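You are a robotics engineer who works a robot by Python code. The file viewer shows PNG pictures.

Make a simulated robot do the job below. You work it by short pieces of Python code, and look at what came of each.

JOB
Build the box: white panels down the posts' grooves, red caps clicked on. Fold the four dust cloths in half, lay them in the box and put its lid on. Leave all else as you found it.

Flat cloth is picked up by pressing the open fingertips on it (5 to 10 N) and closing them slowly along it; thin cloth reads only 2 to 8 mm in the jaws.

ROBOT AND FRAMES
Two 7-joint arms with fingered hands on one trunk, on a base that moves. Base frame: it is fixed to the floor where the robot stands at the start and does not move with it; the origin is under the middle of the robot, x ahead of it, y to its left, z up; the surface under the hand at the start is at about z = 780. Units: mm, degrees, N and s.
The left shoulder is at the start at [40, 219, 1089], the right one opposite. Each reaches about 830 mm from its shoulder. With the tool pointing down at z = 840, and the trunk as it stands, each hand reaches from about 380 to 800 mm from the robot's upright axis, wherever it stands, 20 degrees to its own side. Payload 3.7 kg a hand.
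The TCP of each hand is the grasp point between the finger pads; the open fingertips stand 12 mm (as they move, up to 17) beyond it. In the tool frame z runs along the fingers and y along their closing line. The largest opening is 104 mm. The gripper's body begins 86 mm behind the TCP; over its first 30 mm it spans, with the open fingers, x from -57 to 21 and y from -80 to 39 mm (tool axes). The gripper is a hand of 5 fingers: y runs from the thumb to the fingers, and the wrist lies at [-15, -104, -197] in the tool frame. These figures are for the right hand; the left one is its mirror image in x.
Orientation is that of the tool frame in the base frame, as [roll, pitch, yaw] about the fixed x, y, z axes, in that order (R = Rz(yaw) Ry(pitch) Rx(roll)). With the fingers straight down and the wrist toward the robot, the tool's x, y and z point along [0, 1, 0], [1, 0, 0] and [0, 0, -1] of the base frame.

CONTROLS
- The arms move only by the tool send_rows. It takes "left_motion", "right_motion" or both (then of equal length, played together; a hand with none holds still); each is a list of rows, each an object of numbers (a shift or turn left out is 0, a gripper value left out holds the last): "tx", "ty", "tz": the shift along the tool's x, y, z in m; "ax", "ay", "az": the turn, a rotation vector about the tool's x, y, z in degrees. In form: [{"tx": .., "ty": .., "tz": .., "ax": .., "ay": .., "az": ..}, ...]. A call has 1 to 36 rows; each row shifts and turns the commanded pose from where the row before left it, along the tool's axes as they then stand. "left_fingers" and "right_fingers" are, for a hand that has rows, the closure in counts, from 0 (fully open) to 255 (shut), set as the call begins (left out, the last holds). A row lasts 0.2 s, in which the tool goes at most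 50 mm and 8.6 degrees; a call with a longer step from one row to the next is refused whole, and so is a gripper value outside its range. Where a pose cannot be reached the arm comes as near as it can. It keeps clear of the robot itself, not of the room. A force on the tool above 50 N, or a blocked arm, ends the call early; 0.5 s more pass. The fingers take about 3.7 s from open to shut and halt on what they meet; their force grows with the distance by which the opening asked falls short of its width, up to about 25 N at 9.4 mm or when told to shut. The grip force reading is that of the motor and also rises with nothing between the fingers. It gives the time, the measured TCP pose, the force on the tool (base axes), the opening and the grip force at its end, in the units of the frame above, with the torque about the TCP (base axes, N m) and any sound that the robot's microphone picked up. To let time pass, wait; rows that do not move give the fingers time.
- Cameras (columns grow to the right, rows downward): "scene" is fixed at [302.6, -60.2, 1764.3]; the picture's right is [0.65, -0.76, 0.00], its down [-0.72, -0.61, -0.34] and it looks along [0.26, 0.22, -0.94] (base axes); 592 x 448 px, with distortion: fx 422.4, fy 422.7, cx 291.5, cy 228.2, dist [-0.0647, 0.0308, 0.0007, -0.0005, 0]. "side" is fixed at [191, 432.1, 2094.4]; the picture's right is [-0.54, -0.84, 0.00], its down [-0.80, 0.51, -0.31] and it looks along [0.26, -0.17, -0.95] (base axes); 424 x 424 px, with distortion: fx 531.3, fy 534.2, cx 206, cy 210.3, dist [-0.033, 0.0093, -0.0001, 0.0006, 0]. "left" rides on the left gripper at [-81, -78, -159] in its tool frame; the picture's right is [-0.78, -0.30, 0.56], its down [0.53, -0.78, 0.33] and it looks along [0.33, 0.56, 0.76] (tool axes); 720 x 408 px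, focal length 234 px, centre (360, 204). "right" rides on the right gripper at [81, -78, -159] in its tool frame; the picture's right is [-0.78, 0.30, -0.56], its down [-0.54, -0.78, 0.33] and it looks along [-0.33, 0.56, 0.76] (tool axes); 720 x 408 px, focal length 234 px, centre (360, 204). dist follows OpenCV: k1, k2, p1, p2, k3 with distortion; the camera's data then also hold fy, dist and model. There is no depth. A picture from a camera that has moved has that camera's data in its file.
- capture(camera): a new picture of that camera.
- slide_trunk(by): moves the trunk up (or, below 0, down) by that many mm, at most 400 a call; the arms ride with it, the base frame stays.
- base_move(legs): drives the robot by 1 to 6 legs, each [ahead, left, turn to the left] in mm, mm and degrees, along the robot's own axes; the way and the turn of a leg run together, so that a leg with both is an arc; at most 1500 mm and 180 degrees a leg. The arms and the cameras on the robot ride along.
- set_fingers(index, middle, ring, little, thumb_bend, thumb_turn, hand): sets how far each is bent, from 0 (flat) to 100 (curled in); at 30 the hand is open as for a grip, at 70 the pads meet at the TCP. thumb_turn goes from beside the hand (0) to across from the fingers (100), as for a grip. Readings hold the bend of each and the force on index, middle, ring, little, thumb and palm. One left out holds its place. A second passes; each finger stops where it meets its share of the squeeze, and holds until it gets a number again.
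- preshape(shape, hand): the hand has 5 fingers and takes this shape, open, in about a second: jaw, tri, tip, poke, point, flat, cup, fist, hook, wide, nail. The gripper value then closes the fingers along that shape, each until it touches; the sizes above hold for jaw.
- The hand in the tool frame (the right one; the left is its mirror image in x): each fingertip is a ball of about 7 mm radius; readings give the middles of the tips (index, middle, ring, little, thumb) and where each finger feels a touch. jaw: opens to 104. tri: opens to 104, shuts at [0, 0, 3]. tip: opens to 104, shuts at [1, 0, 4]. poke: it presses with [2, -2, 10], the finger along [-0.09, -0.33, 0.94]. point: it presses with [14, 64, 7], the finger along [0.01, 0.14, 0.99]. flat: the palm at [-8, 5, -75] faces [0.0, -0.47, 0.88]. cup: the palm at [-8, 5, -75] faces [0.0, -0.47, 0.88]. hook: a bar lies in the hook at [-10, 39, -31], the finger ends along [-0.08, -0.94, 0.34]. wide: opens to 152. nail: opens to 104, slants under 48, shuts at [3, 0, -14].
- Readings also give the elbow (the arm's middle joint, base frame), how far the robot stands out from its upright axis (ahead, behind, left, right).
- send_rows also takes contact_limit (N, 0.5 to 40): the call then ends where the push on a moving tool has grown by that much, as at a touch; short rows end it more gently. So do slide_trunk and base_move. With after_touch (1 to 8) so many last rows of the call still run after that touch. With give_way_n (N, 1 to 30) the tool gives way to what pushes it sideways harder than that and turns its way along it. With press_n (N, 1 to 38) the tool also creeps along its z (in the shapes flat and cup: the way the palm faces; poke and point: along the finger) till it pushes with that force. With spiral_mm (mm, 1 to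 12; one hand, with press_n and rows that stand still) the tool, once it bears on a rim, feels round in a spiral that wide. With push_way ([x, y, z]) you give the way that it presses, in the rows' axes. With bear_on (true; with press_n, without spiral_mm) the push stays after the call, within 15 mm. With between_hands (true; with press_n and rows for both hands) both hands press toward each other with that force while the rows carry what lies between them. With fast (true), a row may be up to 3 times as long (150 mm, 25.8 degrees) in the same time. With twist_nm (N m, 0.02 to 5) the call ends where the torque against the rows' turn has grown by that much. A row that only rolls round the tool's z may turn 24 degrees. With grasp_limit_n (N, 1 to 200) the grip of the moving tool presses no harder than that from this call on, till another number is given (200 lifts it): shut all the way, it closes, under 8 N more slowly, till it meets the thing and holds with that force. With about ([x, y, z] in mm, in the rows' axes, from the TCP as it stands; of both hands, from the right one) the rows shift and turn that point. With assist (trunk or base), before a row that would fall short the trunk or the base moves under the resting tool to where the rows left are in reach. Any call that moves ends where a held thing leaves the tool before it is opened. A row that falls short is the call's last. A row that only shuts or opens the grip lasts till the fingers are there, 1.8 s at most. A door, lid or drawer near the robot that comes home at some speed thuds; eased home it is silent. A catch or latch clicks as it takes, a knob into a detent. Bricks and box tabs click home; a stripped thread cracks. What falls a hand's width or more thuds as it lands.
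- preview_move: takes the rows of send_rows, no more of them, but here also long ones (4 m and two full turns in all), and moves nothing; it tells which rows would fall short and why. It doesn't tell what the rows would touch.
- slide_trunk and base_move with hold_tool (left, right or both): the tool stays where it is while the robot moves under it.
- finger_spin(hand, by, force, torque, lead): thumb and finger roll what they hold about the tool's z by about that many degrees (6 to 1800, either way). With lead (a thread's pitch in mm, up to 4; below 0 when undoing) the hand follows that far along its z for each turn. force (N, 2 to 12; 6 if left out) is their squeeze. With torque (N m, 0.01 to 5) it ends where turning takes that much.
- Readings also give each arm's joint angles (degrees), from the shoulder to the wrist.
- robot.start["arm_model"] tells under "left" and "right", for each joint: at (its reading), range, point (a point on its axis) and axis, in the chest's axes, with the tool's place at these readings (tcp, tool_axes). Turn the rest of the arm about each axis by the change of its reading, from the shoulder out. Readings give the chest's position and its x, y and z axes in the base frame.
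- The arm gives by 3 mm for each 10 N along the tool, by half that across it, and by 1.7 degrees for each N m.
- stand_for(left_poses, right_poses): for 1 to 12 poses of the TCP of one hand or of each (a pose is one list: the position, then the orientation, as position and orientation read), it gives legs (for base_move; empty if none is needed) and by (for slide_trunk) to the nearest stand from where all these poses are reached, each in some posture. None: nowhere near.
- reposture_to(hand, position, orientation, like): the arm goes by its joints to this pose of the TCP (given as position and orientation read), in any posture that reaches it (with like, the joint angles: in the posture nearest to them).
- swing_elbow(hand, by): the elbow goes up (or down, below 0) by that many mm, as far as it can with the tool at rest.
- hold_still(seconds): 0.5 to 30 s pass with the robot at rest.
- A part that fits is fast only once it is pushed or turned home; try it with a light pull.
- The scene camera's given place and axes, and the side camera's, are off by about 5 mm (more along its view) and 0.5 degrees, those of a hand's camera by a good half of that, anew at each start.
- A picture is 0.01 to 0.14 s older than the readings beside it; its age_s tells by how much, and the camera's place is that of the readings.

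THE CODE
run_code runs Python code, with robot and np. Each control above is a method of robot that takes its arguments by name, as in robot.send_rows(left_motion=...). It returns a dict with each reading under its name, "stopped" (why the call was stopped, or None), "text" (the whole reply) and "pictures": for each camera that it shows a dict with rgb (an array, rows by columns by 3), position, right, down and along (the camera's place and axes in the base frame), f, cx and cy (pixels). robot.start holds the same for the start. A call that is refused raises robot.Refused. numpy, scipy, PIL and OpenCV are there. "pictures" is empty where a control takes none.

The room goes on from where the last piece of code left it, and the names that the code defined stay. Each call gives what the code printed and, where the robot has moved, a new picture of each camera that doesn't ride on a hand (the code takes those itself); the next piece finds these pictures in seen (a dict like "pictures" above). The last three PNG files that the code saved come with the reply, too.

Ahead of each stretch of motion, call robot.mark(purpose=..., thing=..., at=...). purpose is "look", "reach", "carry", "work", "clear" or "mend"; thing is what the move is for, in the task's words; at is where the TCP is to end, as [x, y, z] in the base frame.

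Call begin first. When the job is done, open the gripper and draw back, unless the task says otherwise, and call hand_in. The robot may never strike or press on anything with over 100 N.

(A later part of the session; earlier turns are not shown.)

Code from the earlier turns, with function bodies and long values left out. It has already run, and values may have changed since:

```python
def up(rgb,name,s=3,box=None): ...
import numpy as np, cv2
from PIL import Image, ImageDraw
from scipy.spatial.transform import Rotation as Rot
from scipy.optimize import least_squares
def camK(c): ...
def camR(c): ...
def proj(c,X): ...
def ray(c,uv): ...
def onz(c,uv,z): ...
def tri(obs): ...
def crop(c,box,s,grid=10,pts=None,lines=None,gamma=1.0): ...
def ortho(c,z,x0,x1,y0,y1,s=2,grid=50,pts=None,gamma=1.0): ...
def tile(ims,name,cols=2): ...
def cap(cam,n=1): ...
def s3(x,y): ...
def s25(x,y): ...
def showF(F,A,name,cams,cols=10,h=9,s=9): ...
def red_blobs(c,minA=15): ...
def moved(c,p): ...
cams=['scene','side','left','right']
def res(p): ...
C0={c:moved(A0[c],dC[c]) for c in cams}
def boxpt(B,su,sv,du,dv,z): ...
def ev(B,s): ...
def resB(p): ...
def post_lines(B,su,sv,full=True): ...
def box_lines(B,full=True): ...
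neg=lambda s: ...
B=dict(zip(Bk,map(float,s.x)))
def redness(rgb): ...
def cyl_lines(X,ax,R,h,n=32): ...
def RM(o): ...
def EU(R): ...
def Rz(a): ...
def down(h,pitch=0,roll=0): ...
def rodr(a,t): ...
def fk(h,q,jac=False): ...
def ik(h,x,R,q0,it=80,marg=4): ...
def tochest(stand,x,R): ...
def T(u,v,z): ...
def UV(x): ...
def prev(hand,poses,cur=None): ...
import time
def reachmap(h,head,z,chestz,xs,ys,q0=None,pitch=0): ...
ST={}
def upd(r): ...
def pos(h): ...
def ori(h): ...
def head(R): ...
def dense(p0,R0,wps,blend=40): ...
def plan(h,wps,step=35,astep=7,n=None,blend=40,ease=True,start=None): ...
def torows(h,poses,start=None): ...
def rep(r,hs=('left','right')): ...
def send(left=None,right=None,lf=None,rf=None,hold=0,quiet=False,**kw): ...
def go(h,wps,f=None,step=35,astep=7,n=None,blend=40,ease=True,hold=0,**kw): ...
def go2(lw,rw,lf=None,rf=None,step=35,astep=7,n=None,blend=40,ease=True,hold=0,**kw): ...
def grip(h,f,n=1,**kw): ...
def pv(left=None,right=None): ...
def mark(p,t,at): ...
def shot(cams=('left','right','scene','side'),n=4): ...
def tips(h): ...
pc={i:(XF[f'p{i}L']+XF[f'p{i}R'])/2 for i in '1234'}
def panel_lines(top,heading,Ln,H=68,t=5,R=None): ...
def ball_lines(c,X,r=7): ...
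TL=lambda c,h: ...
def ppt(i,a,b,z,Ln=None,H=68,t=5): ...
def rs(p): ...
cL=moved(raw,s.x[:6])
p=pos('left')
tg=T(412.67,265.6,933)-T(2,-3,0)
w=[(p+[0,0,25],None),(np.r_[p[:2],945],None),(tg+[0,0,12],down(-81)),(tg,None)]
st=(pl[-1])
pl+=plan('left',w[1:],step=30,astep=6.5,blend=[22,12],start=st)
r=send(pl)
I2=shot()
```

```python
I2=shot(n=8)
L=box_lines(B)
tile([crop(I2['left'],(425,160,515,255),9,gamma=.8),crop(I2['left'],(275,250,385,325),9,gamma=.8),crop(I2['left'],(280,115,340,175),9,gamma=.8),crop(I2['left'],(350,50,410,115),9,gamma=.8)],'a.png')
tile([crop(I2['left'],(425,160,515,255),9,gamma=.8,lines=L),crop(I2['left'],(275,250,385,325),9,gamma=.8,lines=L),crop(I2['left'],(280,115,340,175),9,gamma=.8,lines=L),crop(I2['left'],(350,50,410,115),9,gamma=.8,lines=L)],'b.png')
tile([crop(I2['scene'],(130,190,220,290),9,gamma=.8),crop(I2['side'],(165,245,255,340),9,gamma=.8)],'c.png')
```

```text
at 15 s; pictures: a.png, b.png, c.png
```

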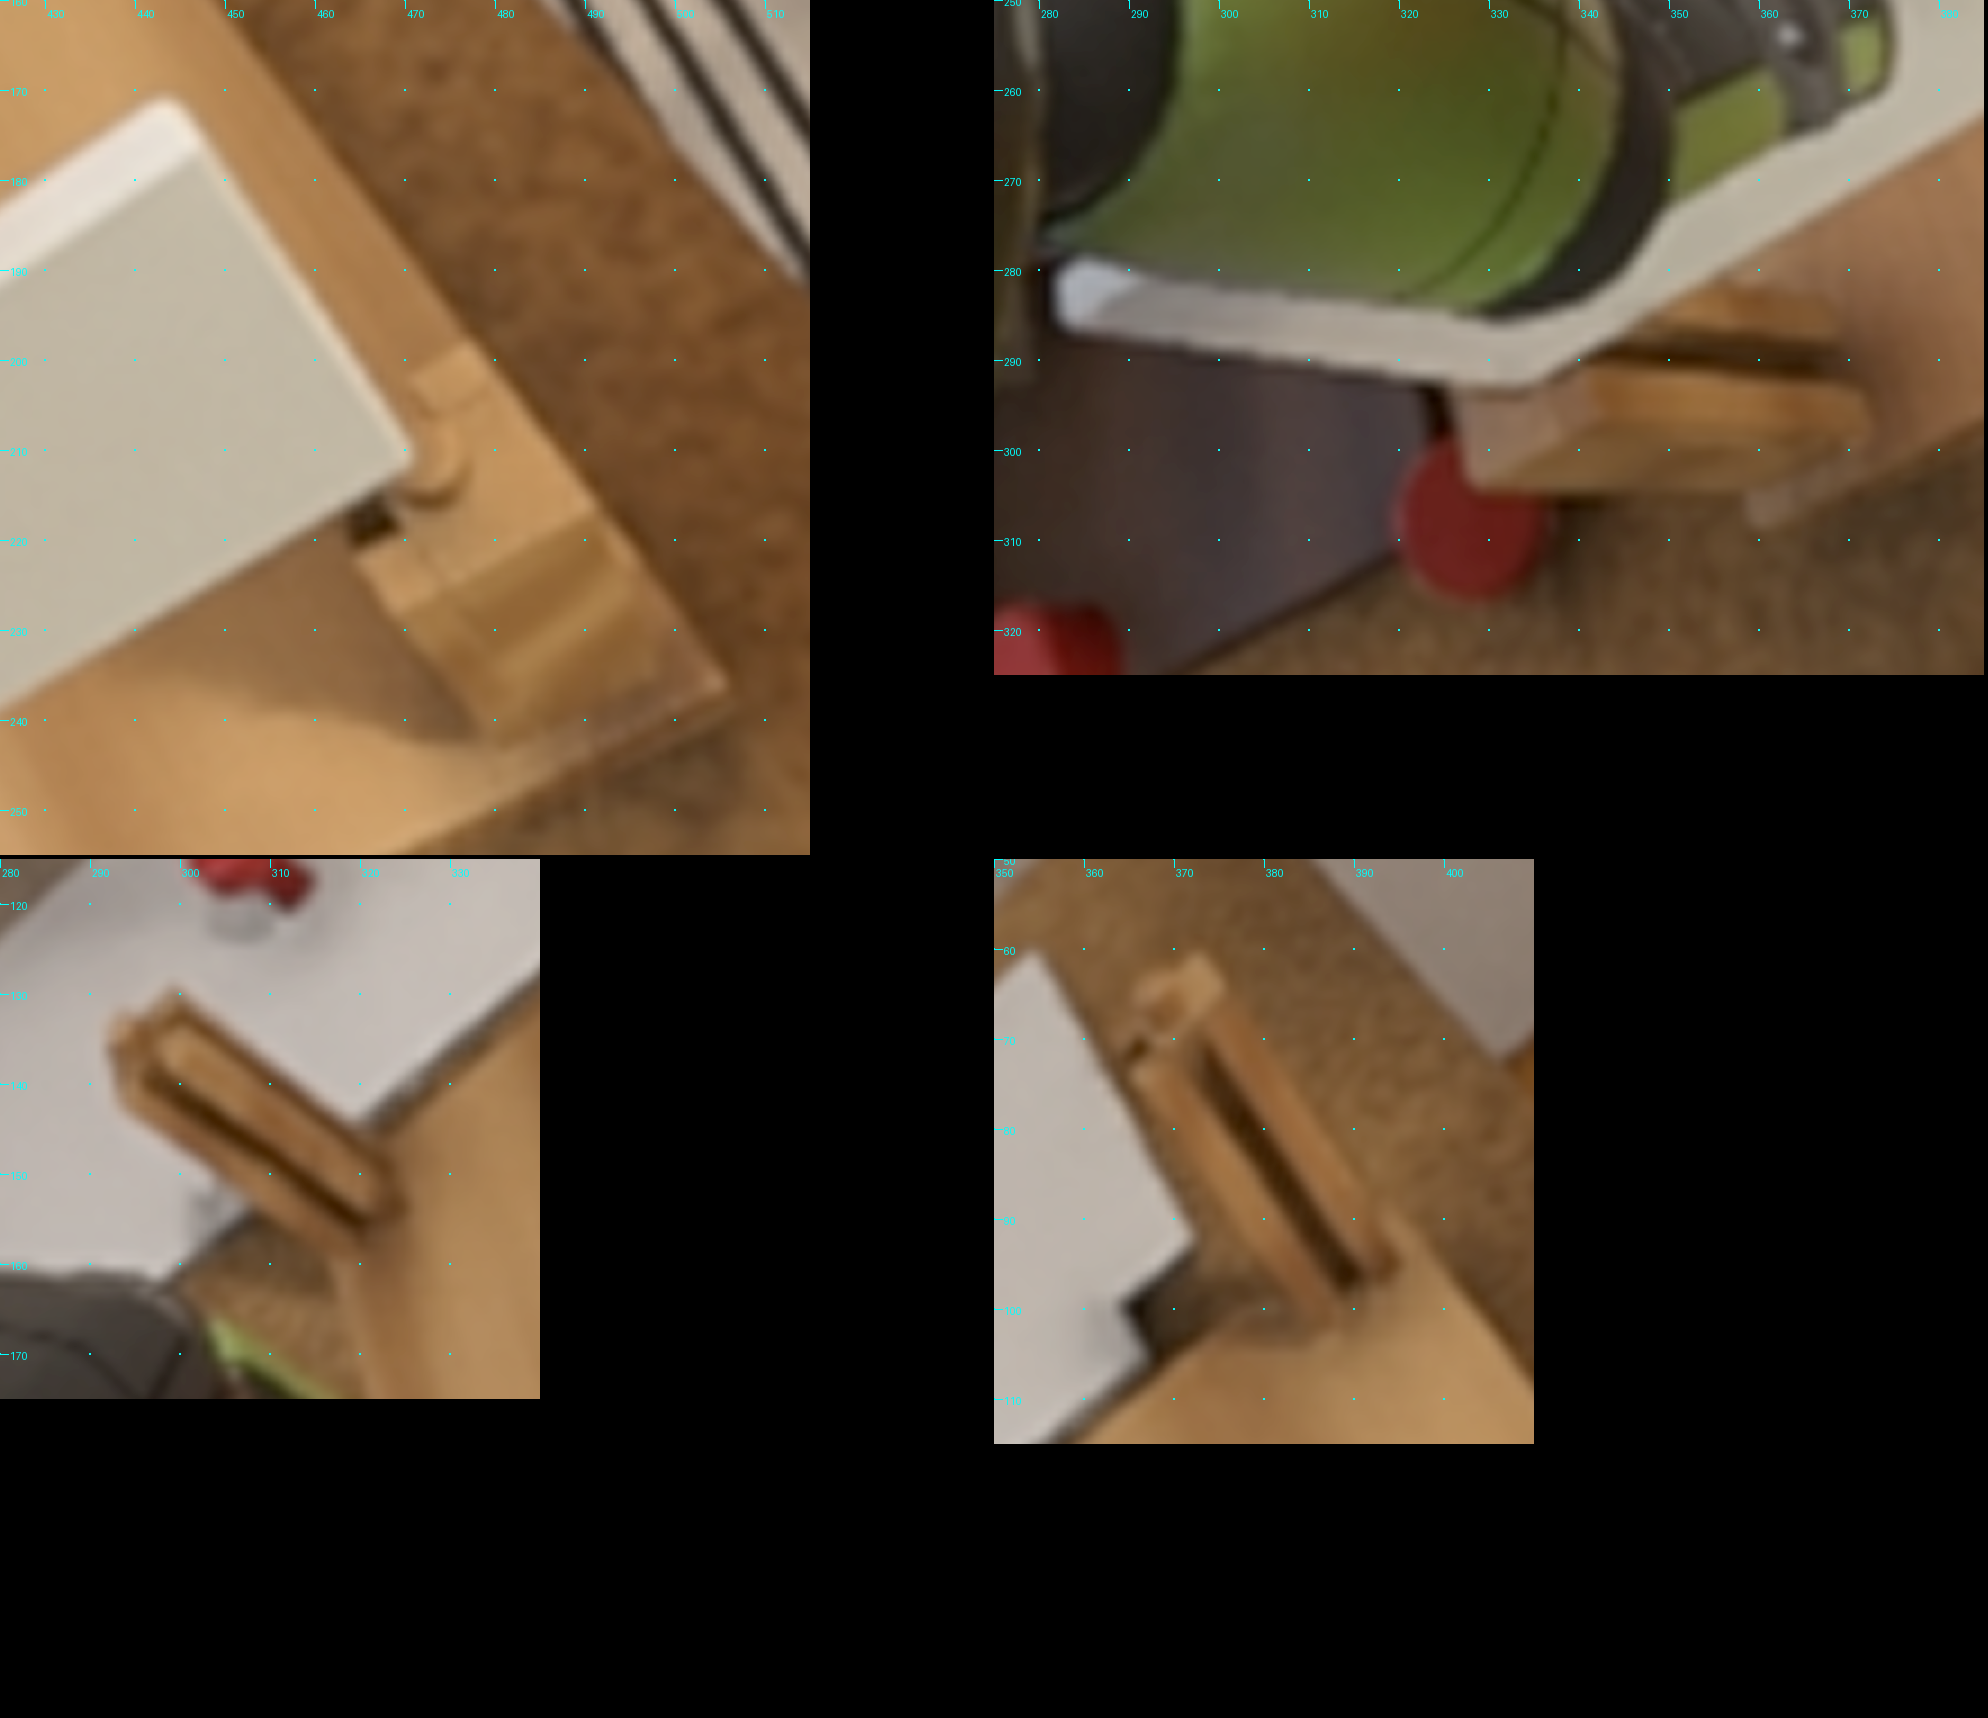

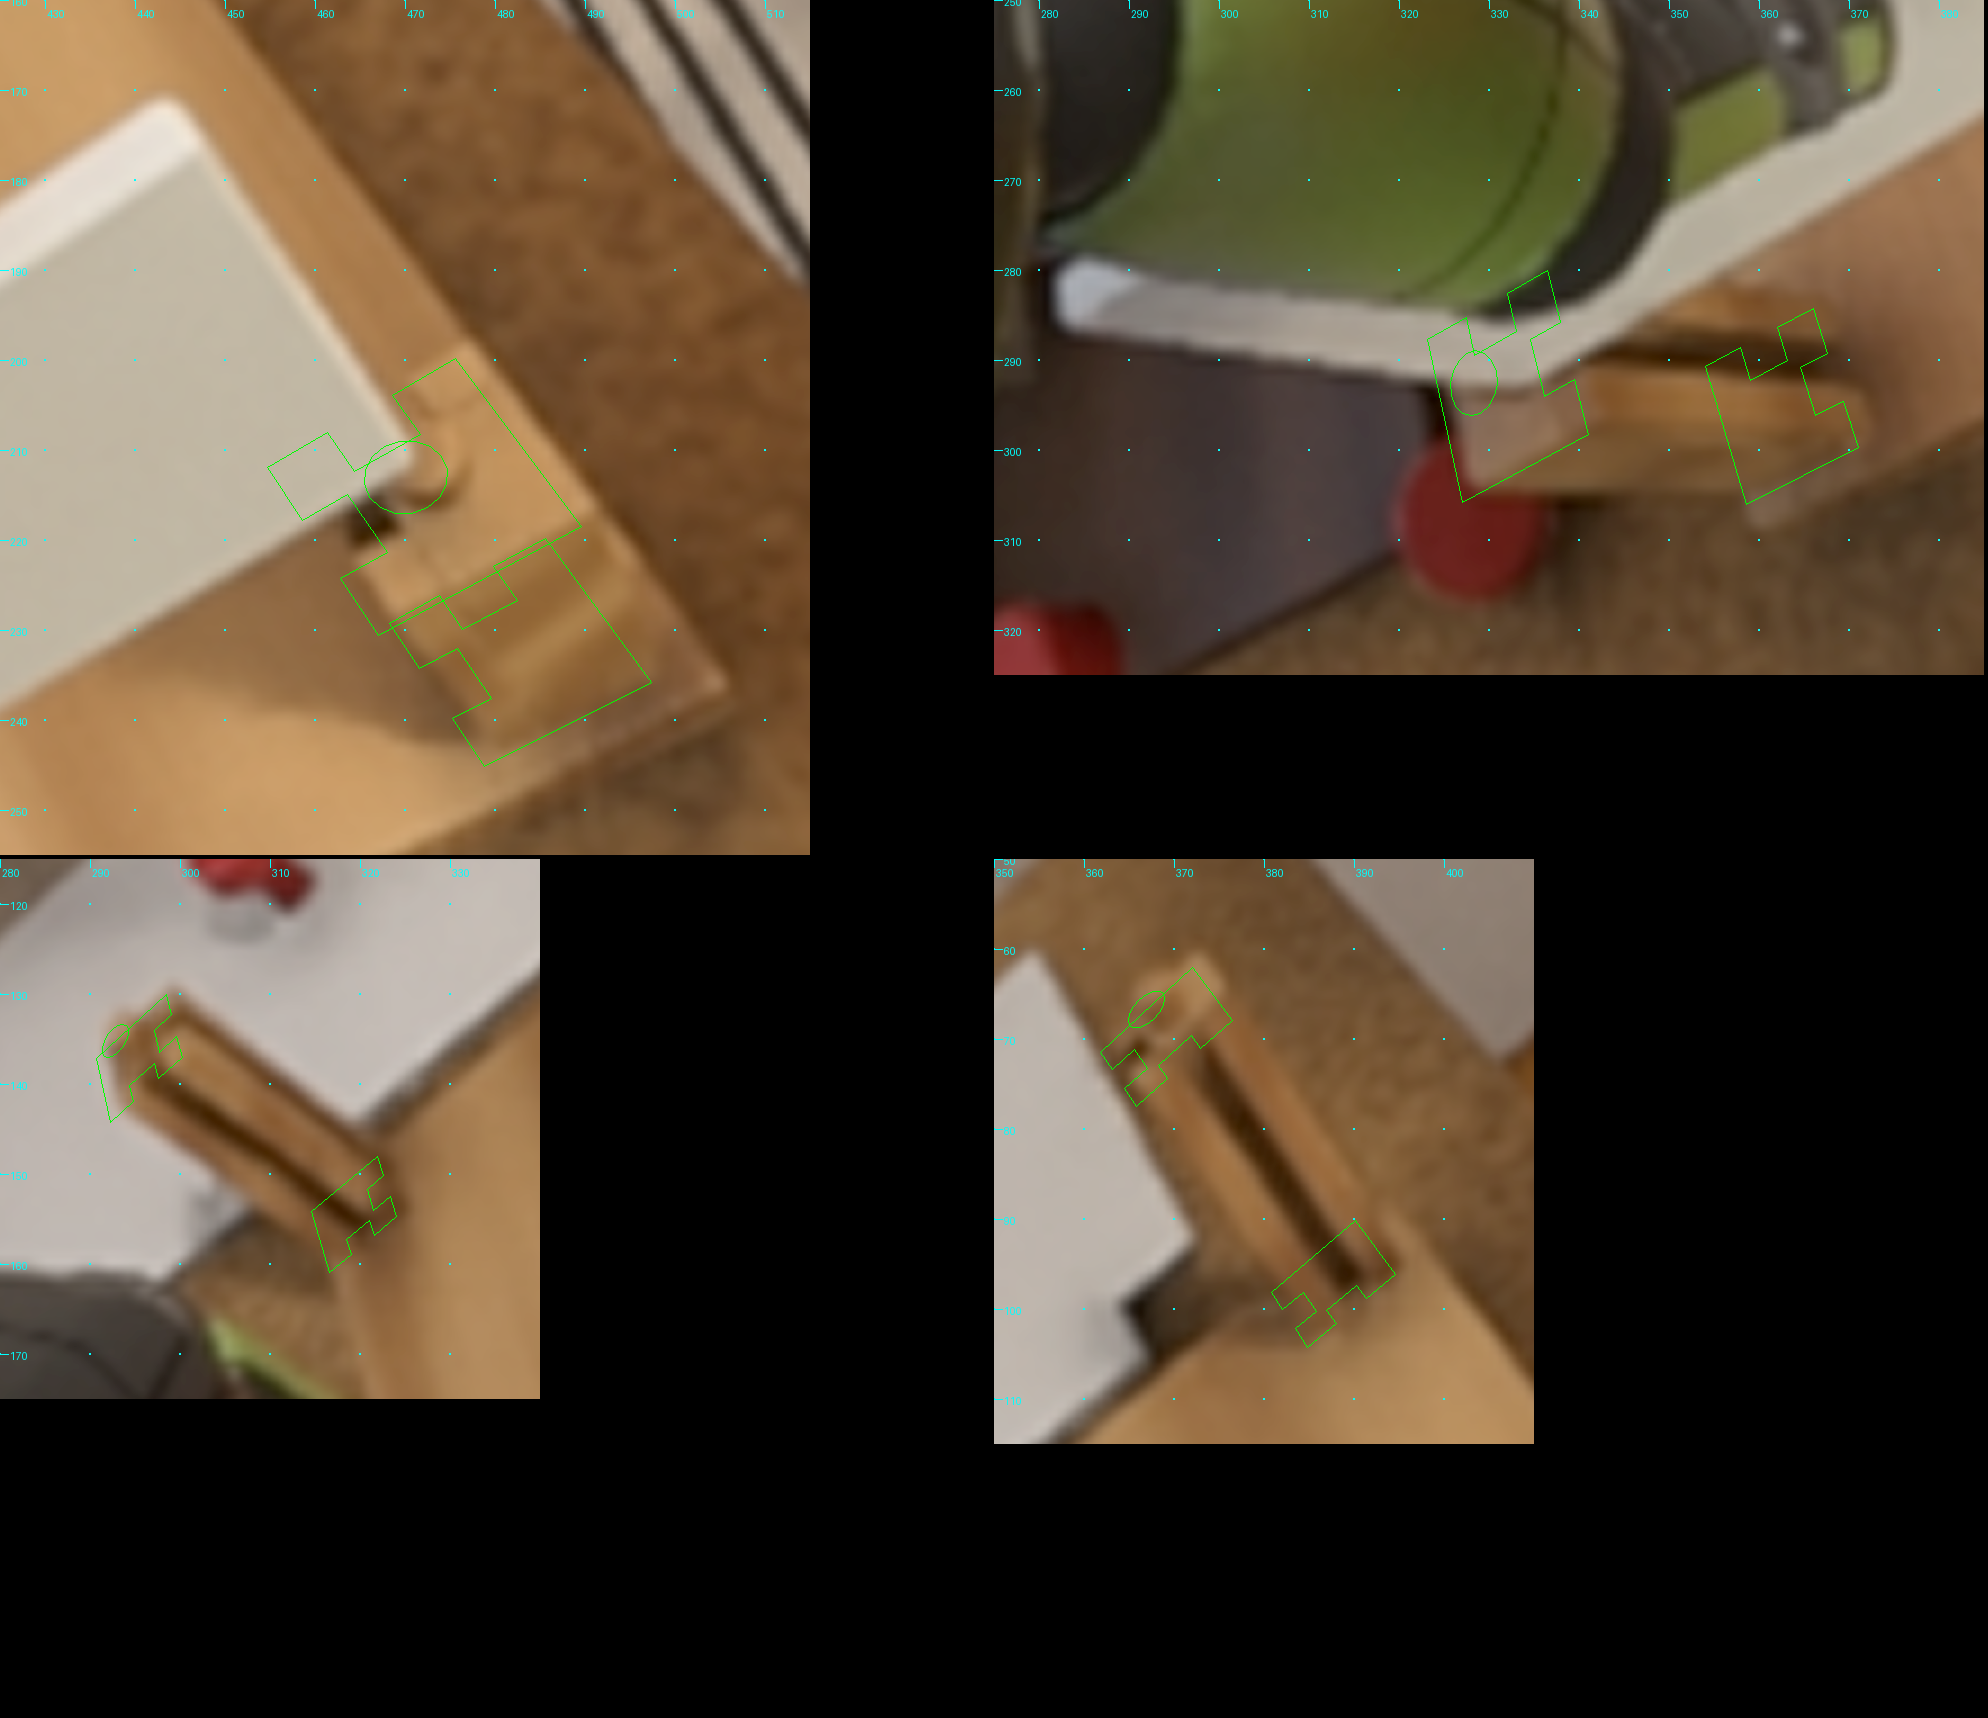

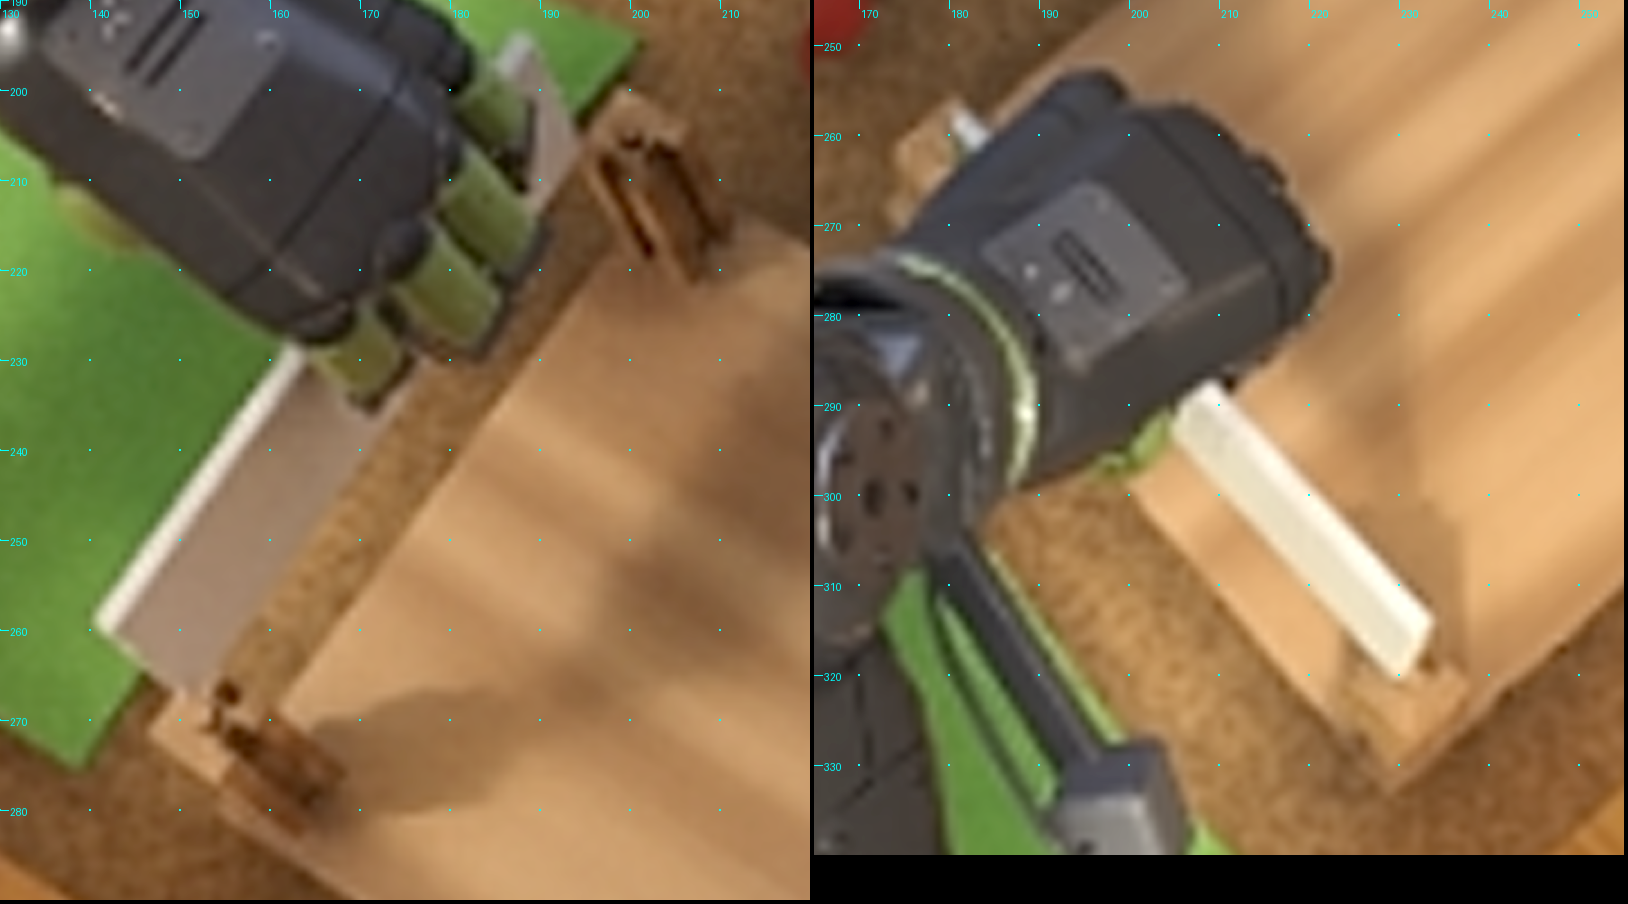

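```python
lib4=r'''
from scipy.ndimage import map_coordinates
def pose6(p): return np.array(p[:3],float),Rz(p[5])@Rot.from_euler('xy',p[3:5],degrees=True).as_matrix()
def cuboid(c,R,h):
    E=[]
    for ax in range(3):
        o=[i for i in range(3) if i!=ax]
        for s1 in(-1,1):
            for s2 in(-1,1):
                a=np.zeros(3);a[o[0]]=s1*h[o[0]];a[o[1]]=s2*h[o[1]];b=a.copy();a[ax]=-h[ax];b[ax]=h[ax]
                E.append((a,b))
    E=np.array(E)@R.T+c
    return E,[(c,R,np.array(h,float))]
def box_model(V):
    R=Rz(V['th']);c=np.array([V['cx'],V['cy'],0.]);w,g,d,zt,zb=V['w'],V['g'],V['d'],V['zt'],V['zb']
    prof=np.array([(w,w),(w,-w),(g,-w),(g,-d),(-g,-d),(-g,-w),(-w,-w),(-w,-g),(-d,-g),(-d,g),(-w,g),(-w,w)])
    E=[];So=[]
    for su in(1,-1):
        for sv in(1,-1):
            q=(prof+[V['b'],V['a']])*[su,sv]; top=np.c_[q,np.full(12,zt)];bot=np.c_[q,np.full(12,zb)]
            E+=[np.stack([top,np.roll(top,-1,0)],1),np.stack([top,bot],1)]
            for u0,u1,v0,v1 in[(-d,w,-d,w),(g,w,-w,-d),(-w,-d,g,w),(-w,-g,-w,-g)]:
                cc=np.array([su*(V['b']+(u0+u1)/2),sv*(V['a']+(v0+v1)/2),(zt+zb)/2]); So.append((c+R@cc,R,np.array([(u1-u0)/2,(v1-v0)/2,(zt-zb)/2])))
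    hb=V['b']+V['m'];ha=V['a']+V['m']; q=np.array([[hb,ha,zb],[hb,-ha,zb],[-hb,-ha,zb],[-hb,ha,zb]])
    E.append(np.stack([q,np.roll(q,-1,0)],1)); So.append((c+[0,0,zb-7.5],R,np.array([hb,ha,7.5])))
    return np.concatenate(E)@R.T+c,So
def panel_model(V,nm,kind):
    c,R=pose6([V[nm+k] for k in('x','y','z','rx','ry','rz')])
    return cuboid(c,R,[V['t']/2,V[kind]/2,V['H']/2])
def hidden(o,X,So,eps=.25):
    hid=np.zeros(len(X),bool)
    for c,R,h in So:
        a=(o-c)@R;d=(X-o)@R;d=np.where(abs(d)<1e-9,1e-9,d);hh=np.maximum(h-eps,.01)
        t1=(-hh-a)/d;t2=(hh-a)/d;tn=np.minimum(t1,t2).max(1);tf=np.maximum(t1,t2).min(1)
        hid|=(tn<tf)&(tn<1)&(tf>0)
    return hid
HAND=np.array([(0,408),(0,272),(45,266),(70,252),(150,247),(215,195),(268,158),(300,157),(340,182),(358,205),(372,222),(378,250),(377,264),(350,278),(343,287),(325,288),(282,281),(279,295),(262,335),(230,362),(225,408)])
def handmask(name):
    m=np.zeros((408,720),np.uint8); cv2.fillPoly(m,[HAND],1)
    return m if name=='left' else m[:,::-1].copy()
def classes(col):
    r,g,b=col[...,0],col[...,1],col[...,2];mx=col.max(-1)+1e-6;sat=(mx-col.min(-1))/mx
    white=(sat<.33)&(mx>85); wood=(r>g*1.1)&(g>b*1.1)&(r<g*2.1)
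    robot_=((sat<.25)&(mx<75))
    return white,wood,robot_
class View:
    def __init__(s,key,cam,objs,mask=None,camkey=None,w=1.):
        s.key=key;s.cam=cam;s.objs=objs;s.camkey=camkey or key;s.w=w
        s.img=cam['rgb'].astype(np.float32)
        s.mask=mask if mask is not None else (handmask(cam['name']) if cam.get('name') in('left','right') else np.zeros(s.img.shape[:2],np.uint8))
    def C(s,V): return moved(s.cam,np.array([V.get(s.camkey+'_c%d'%i,0.) for i in range(6)]))
def model(V,ob):
    if ob[0]=='box': return box_model(V)
    if ob[0]=='panel': return panel_model(V,ob[1],ob[2])
    return ob[1](V)
def assoc(v,V,rad,thr=5):
    C=v.C(V);M=[model(V,o) for o in v.objs];So=sum([m[1] for m in M],[]);out=[];Hh,Ww=v.img.shape[:2]
    allp=[]
    for oi,(E,_) in enumerate(M):
        uv=proj(C,E);Lp=np.linalg.norm(uv[:,1]-uv[:,0],axis=1);ei=[];fr=[]
        dep=((E-C['position'])@camR(C)[2]).min(1)
        circ=v.objs[oi][0]=='cap'
        for i,l in enumerate(Lp):
            if dep[i]<30 or l>2000: continue
            if circ and l<4: ei.append(i);fr.append(.5);continue
            if l<3.5: continue
            n=int(min(max((l-3)/2.,1),45)); f=np.linspace(1.6/l,1-1.6/l,n) if n>1 else np.array([.5])
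            ei+=[i]*n;fr+=list(f)
        if not ei: allp.append(None);continue
        ei=np.array(ei);fr=np.array(fr);X=E[ei,0]+fr[:,None]*(E[ei,1]-E[ei,0]);p=proj(C,X)
        t=proj(C,X+.01*(E[ei,1]-E[ei,0]))-p;t/=np.linalg.norm(t,axis=1)[:,None]+1e-12
        ok=(p[:,0]>4)&(p[:,0]<Ww-5)&(p[:,1]>4)&(p[:,1]<Hh-5)&~hidden(C['position'],X,So)
        ok[ok]=v.mask[p[ok,1].round().astype(int),p[ok,0].round().astype(int)]==0
        allp.append((ei[ok],fr[ok],p[ok],t[ok]))
    AP=np.concatenate([a[2] for a in allp if a is not None]);AT=np.concatenate([a[3] for a in allp if a is not None])
    for oi,a in enumerate(allp):
        if a is None or len(a[0])==0 or v.objs[oi][-1]=='occ': continue
        ei,fr,p,t=a;nr=np.c_[-t[:,1],t[:,0]]
        dd=AP[None]-p[:,None];dn=abs((dd*nr[:,None]).sum(2));dt=abs((dd*t[:,None]).sum(2))
        crowd=((dn>.5)&(dn<1.9)&(dt<1.6)).any(1)
        ss=np.arange(-rad-1.5,rad+1.51,.25)
        pts=p[:,None,None]+ss[None,:,None,None]*nr[:,None,None]+np.array([-.8,0,.8])[None,None,:,None]*t[:,None,None]
        pr=cv2.remap(v.img,pts[...,0].reshape(len(p),-1).astype(np.float32),pts[...,1].reshape(len(p),-1).astype(np.float32),cv2.INTER_CUBIC).reshape(len(p),len(ss),3,3).mean(2)
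        g=np.linalg.norm(pr[:,5:]-pr[:,:-5],axis=2);sc=(ss[5:]+ss[:-5])/2
        pk=(g[:,1:-1]>=g[:,:-2])&(g[:,1:-1]>g[:,2:])&(abs(sc[1:-1])<=rad)[None]
        score=np.where(pk,np.sqrt(g[:,1:-1])*np.exp(-.5*(sc[1:-1]/(rad*.7))**2),-1);k=score.argmax(1)+1;ar=np.arange(len(p))
        g0=g[ar,k];den=g[ar,k-1]-2*g0+g[ar,k+1];off=sc[k]+.25*np.clip(.5*(g[ar,k-1]-g[ar,k+1])/np.where(den<-1e-6,den,-1e9),-1,1)
        good=(score.max(1)>0)&(g0>thr*1.7)&~crowd
        q=p+off[:,None]*nr
        sides=np.stack([cv2.remap(v.img,(q[:,0]+s*nr[:,0])[None].astype(np.float32),(q[:,1]+s*nr[:,1])[None].astype(np.float32),cv2.INTER_LINEAR)[0] for s in(-1.6,1.6)],1)
        wh,wo,rb=classes(sides)
        if v.objs[oi][0] in('panel','lid'): good&=wh.any(1)
        if v.objs[oi][0]=='box': good&=wo.any(1)&~rb.any(1)
        if v.objs[oi][0]=='cap': good&=((sides[...,0]>1.55*sides[...,1])&(sides[...,1]<1.35*sides[...,2]+6)).any(1)
        cnt=np.bincount(ei[good],minlength=ei.max()+1)
        wt=np.minimum(g0/35,1)*np.minimum(1,np.sqrt(12/np.maximum(cnt[ei],1)))
        out.append((oi,ei[good],fr[good],q[good],nr[good],wt[good]))
    return out
def fit(views,V,free,prior={},rads=(3,2,1.5,1.2),extra=None,verbose=True):
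    V=dict(V)
    for k in free: V.setdefault(k,0.)
    for rad in rads:
        As=[assoc(v,V,rad) for v in views]
        def f(x):
            W=dict(V);W.update(zip(free,x));r=[];cache={}
            for v,A in zip(views,As):
                C=v.C(W)
                for oi,ei,fr,q,nr,wt in A:
                    ob=v.objs[oi]
                    if ob not in cache: cache[ob]=model(W,ob)[0]
                    E=cache[ob];X=E[ei,0]+fr[:,None]*(E[ei,1]-E[ei,0])
                    e=((proj(C,X)-q)*nr).sum(1)/.35
                    r.append(np.sign(e)*np.sqrt(2*np.log1p(e*e/2))*wt*v.w)
            r.append(np.array([(W[k]-m)/s for k,(m,s) in prior.items()]))
            if extra: r.append(np.array(extra(W)))
            return np.concatenate(r)
        x0=np.array([V[k] for k in free],float)
        s=least_squares(lambda d:f(x0+d),np.zeros(len(x0)),method='lm',max_nfev=40*len(x0)); V.update(zip(free,map(float,x0+s.x)))
    cov=np.linalg.pinv(s.jac.T@s.jac); sd=dict(zip(free,np.sqrt(np.diag(cov))))
    if verbose: print('n',[sum(len(a[1]) for a in A) for A in As],'rms',np.sqrt(np.mean(s.fun**2)).round(2))
    V['_sd']=sd;V['_As']=As;V['_cov']=(free,cov)
    return V
def show(v,V,box,s=9,rad=1.2,gamma=.8):
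    C=v.C(V);im=crop(C,box,s,gamma=gamma);d=ImageDraw.Draw(im);M=[model(V,o) for o in v.objs];So=sum([m[1] for m in M],[])
    for E,_ in M:
        for a,b in E:
            n=int(min(max(np.linalg.norm(b-a)*3,3),500));X=a+np.linspace(0,1,n)[:,None]*(b-a);p=(proj(C,X[~hidden(C['position'],X,So)])-box[:2])*s
            d.point([tuple(x) for x in p if abs(x).max()<5000],fill=(0,255,0))
    for oi,ei,fr,q,nr,wt in assoc(v,V,rad):
        for x,y in (q-box[:2])*s: d.ellipse([x-1.2,y-1.2,x+1.2,y+1.2],fill=(255,0,255))
    return im
def ck(k): return [k+'_c%d'%i for i in range(6)]
def cprior(k,st,sr): return {n:(0,st if i<3 else sr) for i,n in enumerate(ck(k))}
def pk(nm): return [nm+k for k in('x','y','z','rx','ry','rz')]
def setp(V,nm,c,rx,ry,rz): V.update(zip(pk(nm),[float(x) for x in[*c,rx,ry,rz]]))
def pr(V,ks): print('  '.join(f"{k}={V[k]:.2f}"+(f"±{V['_sd'][k]:.2f}" if k in V['_sd'] else '') for k in ks))
def around(C,X,h):
    u,v=proj(C,X); return (int(u-h),int(v-h),int(u+h),int(v+h))
'''
open('lib4.py','w').write(lib4); exec(lib4)
for c in cams: C0[c]['name']=c
V=dict(B); V.update(m=14.,t=5.,H=69.,Ls=167.,Ll=292.5)
for i in '1234': setp(V,'r'+i,pc[i]-[0,0,34.5],0,0,9.42)
rk=[('panel','r1','Ls'),('panel','r2','Ls'),('panel','r3','Ll'),('panel','r4','Ll')]
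BOX=('box',)
def polymask(shape,polys):
    m=np.zeros(shape[:2],np.uint8)
    for p in polys: cv2.fillPoly(m,[np.array(p,np.int32)],1)
    return m
openhand=np.array([(0,408),(0,270),(150,245),(268,156),(305,158),(358,180),(358,200),(335,212),(310,218),(345,262),(385,290),(402,320),(392,337),(355,328),(282,288),(262,335),(225,408)])
mL=polymask((408,720),[openhand]); mR=mL[:,::-1].copy()
vs=[View('sc',C0['scene'],[BOX]+rk,polymask((448,592),[[(277,261),(303,261),(303,272),(335,290),(335,305),(277,281)]])),
View('si',C0['side'],[BOX]+rk,polymask((424,424),[[(120,230),(170,230),(182,268),(205,249),(230,249),(230,268),(198,280),(200,320),(120,320)]])),
View('l0',C0['left'],[BOX]+rk,mL),View('r0',C0['right'],[BOX]+rk,mR),
View('l1',dict(cL,name='left'),[BOX]+rk)]
# held panel: first guess from the grip
c=pos('left')+T(0,-3,-18); setp(V,'h',c,0,0,-81)
v2=View('l2',I2['left'],[BOX,('panel','h','Ls')])
# coarse start from picked corners
pick=[((1,-1,1),(443.5,170.3)),((-1,-1,1),(447.7,176)),((-1,-1,-1),(471.5,211.3)),((-1,1,-1),(334.5,293.5)),((-1,1,1),(282.3,286.3))]
pickB=[((-1,1,11,11,'zt'),(491,216.7)),((-1,1,-11,11,'zt'),(469,228.3)),((-1,1,11,-11,'zt'),(476.8,198)),((1,1,11,11,'zt'),(328,304.5)),((1,1,-11,11,'zb'),(372.5,298.7)),((1,-1,-11,11,'zt'),(299.3,129)),((-1,-1,11,11,'zt'),(372.8,60.3)),((-1,-1,11,-11,'zb'),(395,95))]
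def f(x):
    C=moved(v2.cam,x[:6]);c,R=pose6(x[6:])
    return np.concatenate([proj(C,c+R@(np.array(a)*[2.5,83.5,34.5]))-uv for a,uv in pick]+[proj(C,boxpt(B,a[0],a[1],a[2],a[3],B[a[4]]))-uv for a,uv in pickB]+[x[:3]/10,x[3:6]/1.])
s=least_squares(f,np.r_[np.zeros(6),[V[k] for k in pk('h')]],loss='soft_l1'); print(s.x,s.fun.round(1))
V.update(zip(ck('l2')+pk('h'),s.x))
```

```text
[ -0.31   1.42   0.7   -0.07  -0.17   0.11 360.12 328.27 915.53  -0.78   2.96 -79.93] [ 0.1  0.3 -0.3 -0.4  0.3  0.1 -0.8 -0.1  0.5  0.2  0.2 -0.3 -0.4  0.3  0.3  0.   0.2 -0.  -0.4 -0.1 -0.2  0.1 -0.1  0.3  0.3 -0.2 -0.   0.1  0.1 -0.1 -0.2
  0.1]
at 15 s; pictures: none, as the robot has not moved
```

```python
V.update(zip(ck('l2'),[0,0,0,0,0,0])); V.update(zip(ck('l2'),s.x[:6]))
msc=polymask((448,592),[[(277,261),(303,261),(303,272),(335,290),(335,305),(277,281)],[(120,160),(183,188),(184,200),(191,202),(191,220),(183,232),(172,236),(160,230),(120,205)]])
msi=polymask((424,424),[[(120,270),(172,272),(184,260),(193,251),(212,256),(224,272),(222,282),(208,290),(200,300),(190,305),(207,330),(207,345),(120,345)]])
HP=('panel','h','Ls')
vs2=vs+[v2,View('sc2',I2['scene'],[BOX,HP],msc,camkey='sc'),View('si2',I2['side'],[BOX,HP],msi,camkey='si')]
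free=['cx','cy','th','a','b','w','g','d','zt','zb','m','t','H','Ls','Ll']+pk('h')+sum([ck(k) for k in['sc','si','l0','r0','l1','l2']],[])+sum([[f'r{i}x',f'r{i}y'] for i in '1234'],[])+['rz','rrz']
prior={}
for k in['sc','si']: prior.update(cprior(k,3,.25))
for k in['l0','r0','l1']: prior.update(cprior(k,2.5,.3))
prior.update(cprior('l2',5,.6))
_pm=panel_model
def panel_model(V,nm,kind):
    if nm[0]=='r' and len(nm)==2 and 'rz' in V:
        c,R=pose6([V[nm+'x'],V[nm+'y'],V['rz'],0,0,V['rrz']]); return cuboid(c,R,[V['t']/2,V[kind]/2,V['H']/2])
    return _pm(V,nm,kind)
V['rz']=821.3;V['rrz']=9.42
t=time.time(); V=fit(vs2,V,free,prior,rads=(2,1.5,1.2)); print(time.time()-t)
pr(V,free[:21]); pr(V,free[21:57]); pr(V,free[57:])
def rel(V,nm='h'):
    c,R=pose6([V[k] for k in pk(nm)]);Rb=Rz(V['th']);return Rb.T@(c-[V['cx'],V['cy'],0]),Rb.T@R
c,R=rel(V)
for e in(1,-1):
    print('end',e,'bottom',c+R@[0,e*V['Ls']/2,-V['H']/2],'top',c+R@[0,e*V['Ls']/2,V['H']/2])
tile([show(v2,V,(425,160,515,255)),show(v2,V,(275,250,385,325),8),show(v2,V,(280,115,340,175)),show(v2,V,(350,50,410,115))],'a.png')
tile([show(vs2[-2],V,(130,190,220,290),8),show(vs2[-1],V,(165,245,255,340),8),show(vs2[3],V,(205,200,275,270),10),show(vs2[2],V,(420,215,490,285),10)],'b.png')
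```

```text
n [529, 458, 729, 381, 268, 521, 236, 220] rms 0.37
8.545288801193237
cx=390.06±1.26  cy=175.96±1.23  th=8.95±0.12  a=152.22±0.41  b=89.60±0.24  w=11.01±0.04  g=3.48±0.03  d=5.30±0.12  zt=865.16±1.74  zb=794.32±1.90  m=15.87±0.07  t=5.91±0.06  H=68.84±0.29  Ls=166.83±0.50  Ll=292.58±0.80  hx=360.76±1.31  hy=327.11±1.28  hz=915.51±1.67  hrx=-0.53±0.14  hry=2.48±0.13  hrz=-79.88±0.14
sc_c0=-1.58±1.75  sc_c1=1.17±1.76  sc_c2=-0.21±1.72  sc_c3=0.05±0.09  sc_c4=0.13±0.09  sc_c5=-0.06±0.11  si_c0=3.13±1.94  si_c1=-1.66±2.03  si_c2=-0.57±2.41  si_c3=-0.05±0.09  si_c4=-0.09±0.08  si_c5=0.03±0.12  l0_c0=-0.06±1.24  l0_c1=0.27±1.32  l0_c2=0.90±1.30  l0_c3=0.16±0.08  l0_c4=0.14±0.07  l0_c5=0.01±0.09  r0_c0=-0.91±1.24  r0_c1=-1.41±1.33  r0_c2=-1.05±1.39  r0_c3=-0.16±0.10  r0_c4=0.21±0.08  r0_c5=-0.23±0.10  l1_c0=0.28±1.37  l1_c1=-0.49±1.27  l1_c2=0.54±1.43  l1_c3=-0.18±0.09  l1_c4=0.09±0.12  l1_c5=0.02±0.10  l2_c0=-1.09±1.51  l2_c1=0.91±1.45  l2_c2=1.53±1.22  l2_c3=-0.13±0.08  l2_c4=-0.18±0.08  l2_c5=0.14±0.10
r1x=626.17±1.42  r1y=204.57±1.33  r2x=662.58±1.48  r2y=210.77±1.36  r3x=699.17±1.54  r3y=217.02±1.38  r4x=735.73±1.61  r4y=223.22±1.42  rz=821.43±1.85  rrz=9.46±0.12
end 1 bottom [ 77.63 157.09 880.36] top [ 78.32 154.12 949.13]
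end -1 bottom [-89.16 153.62 881.9 ] top [-88.46 150.65 950.67]
at 15 s; pictures: a.png, b.png
```

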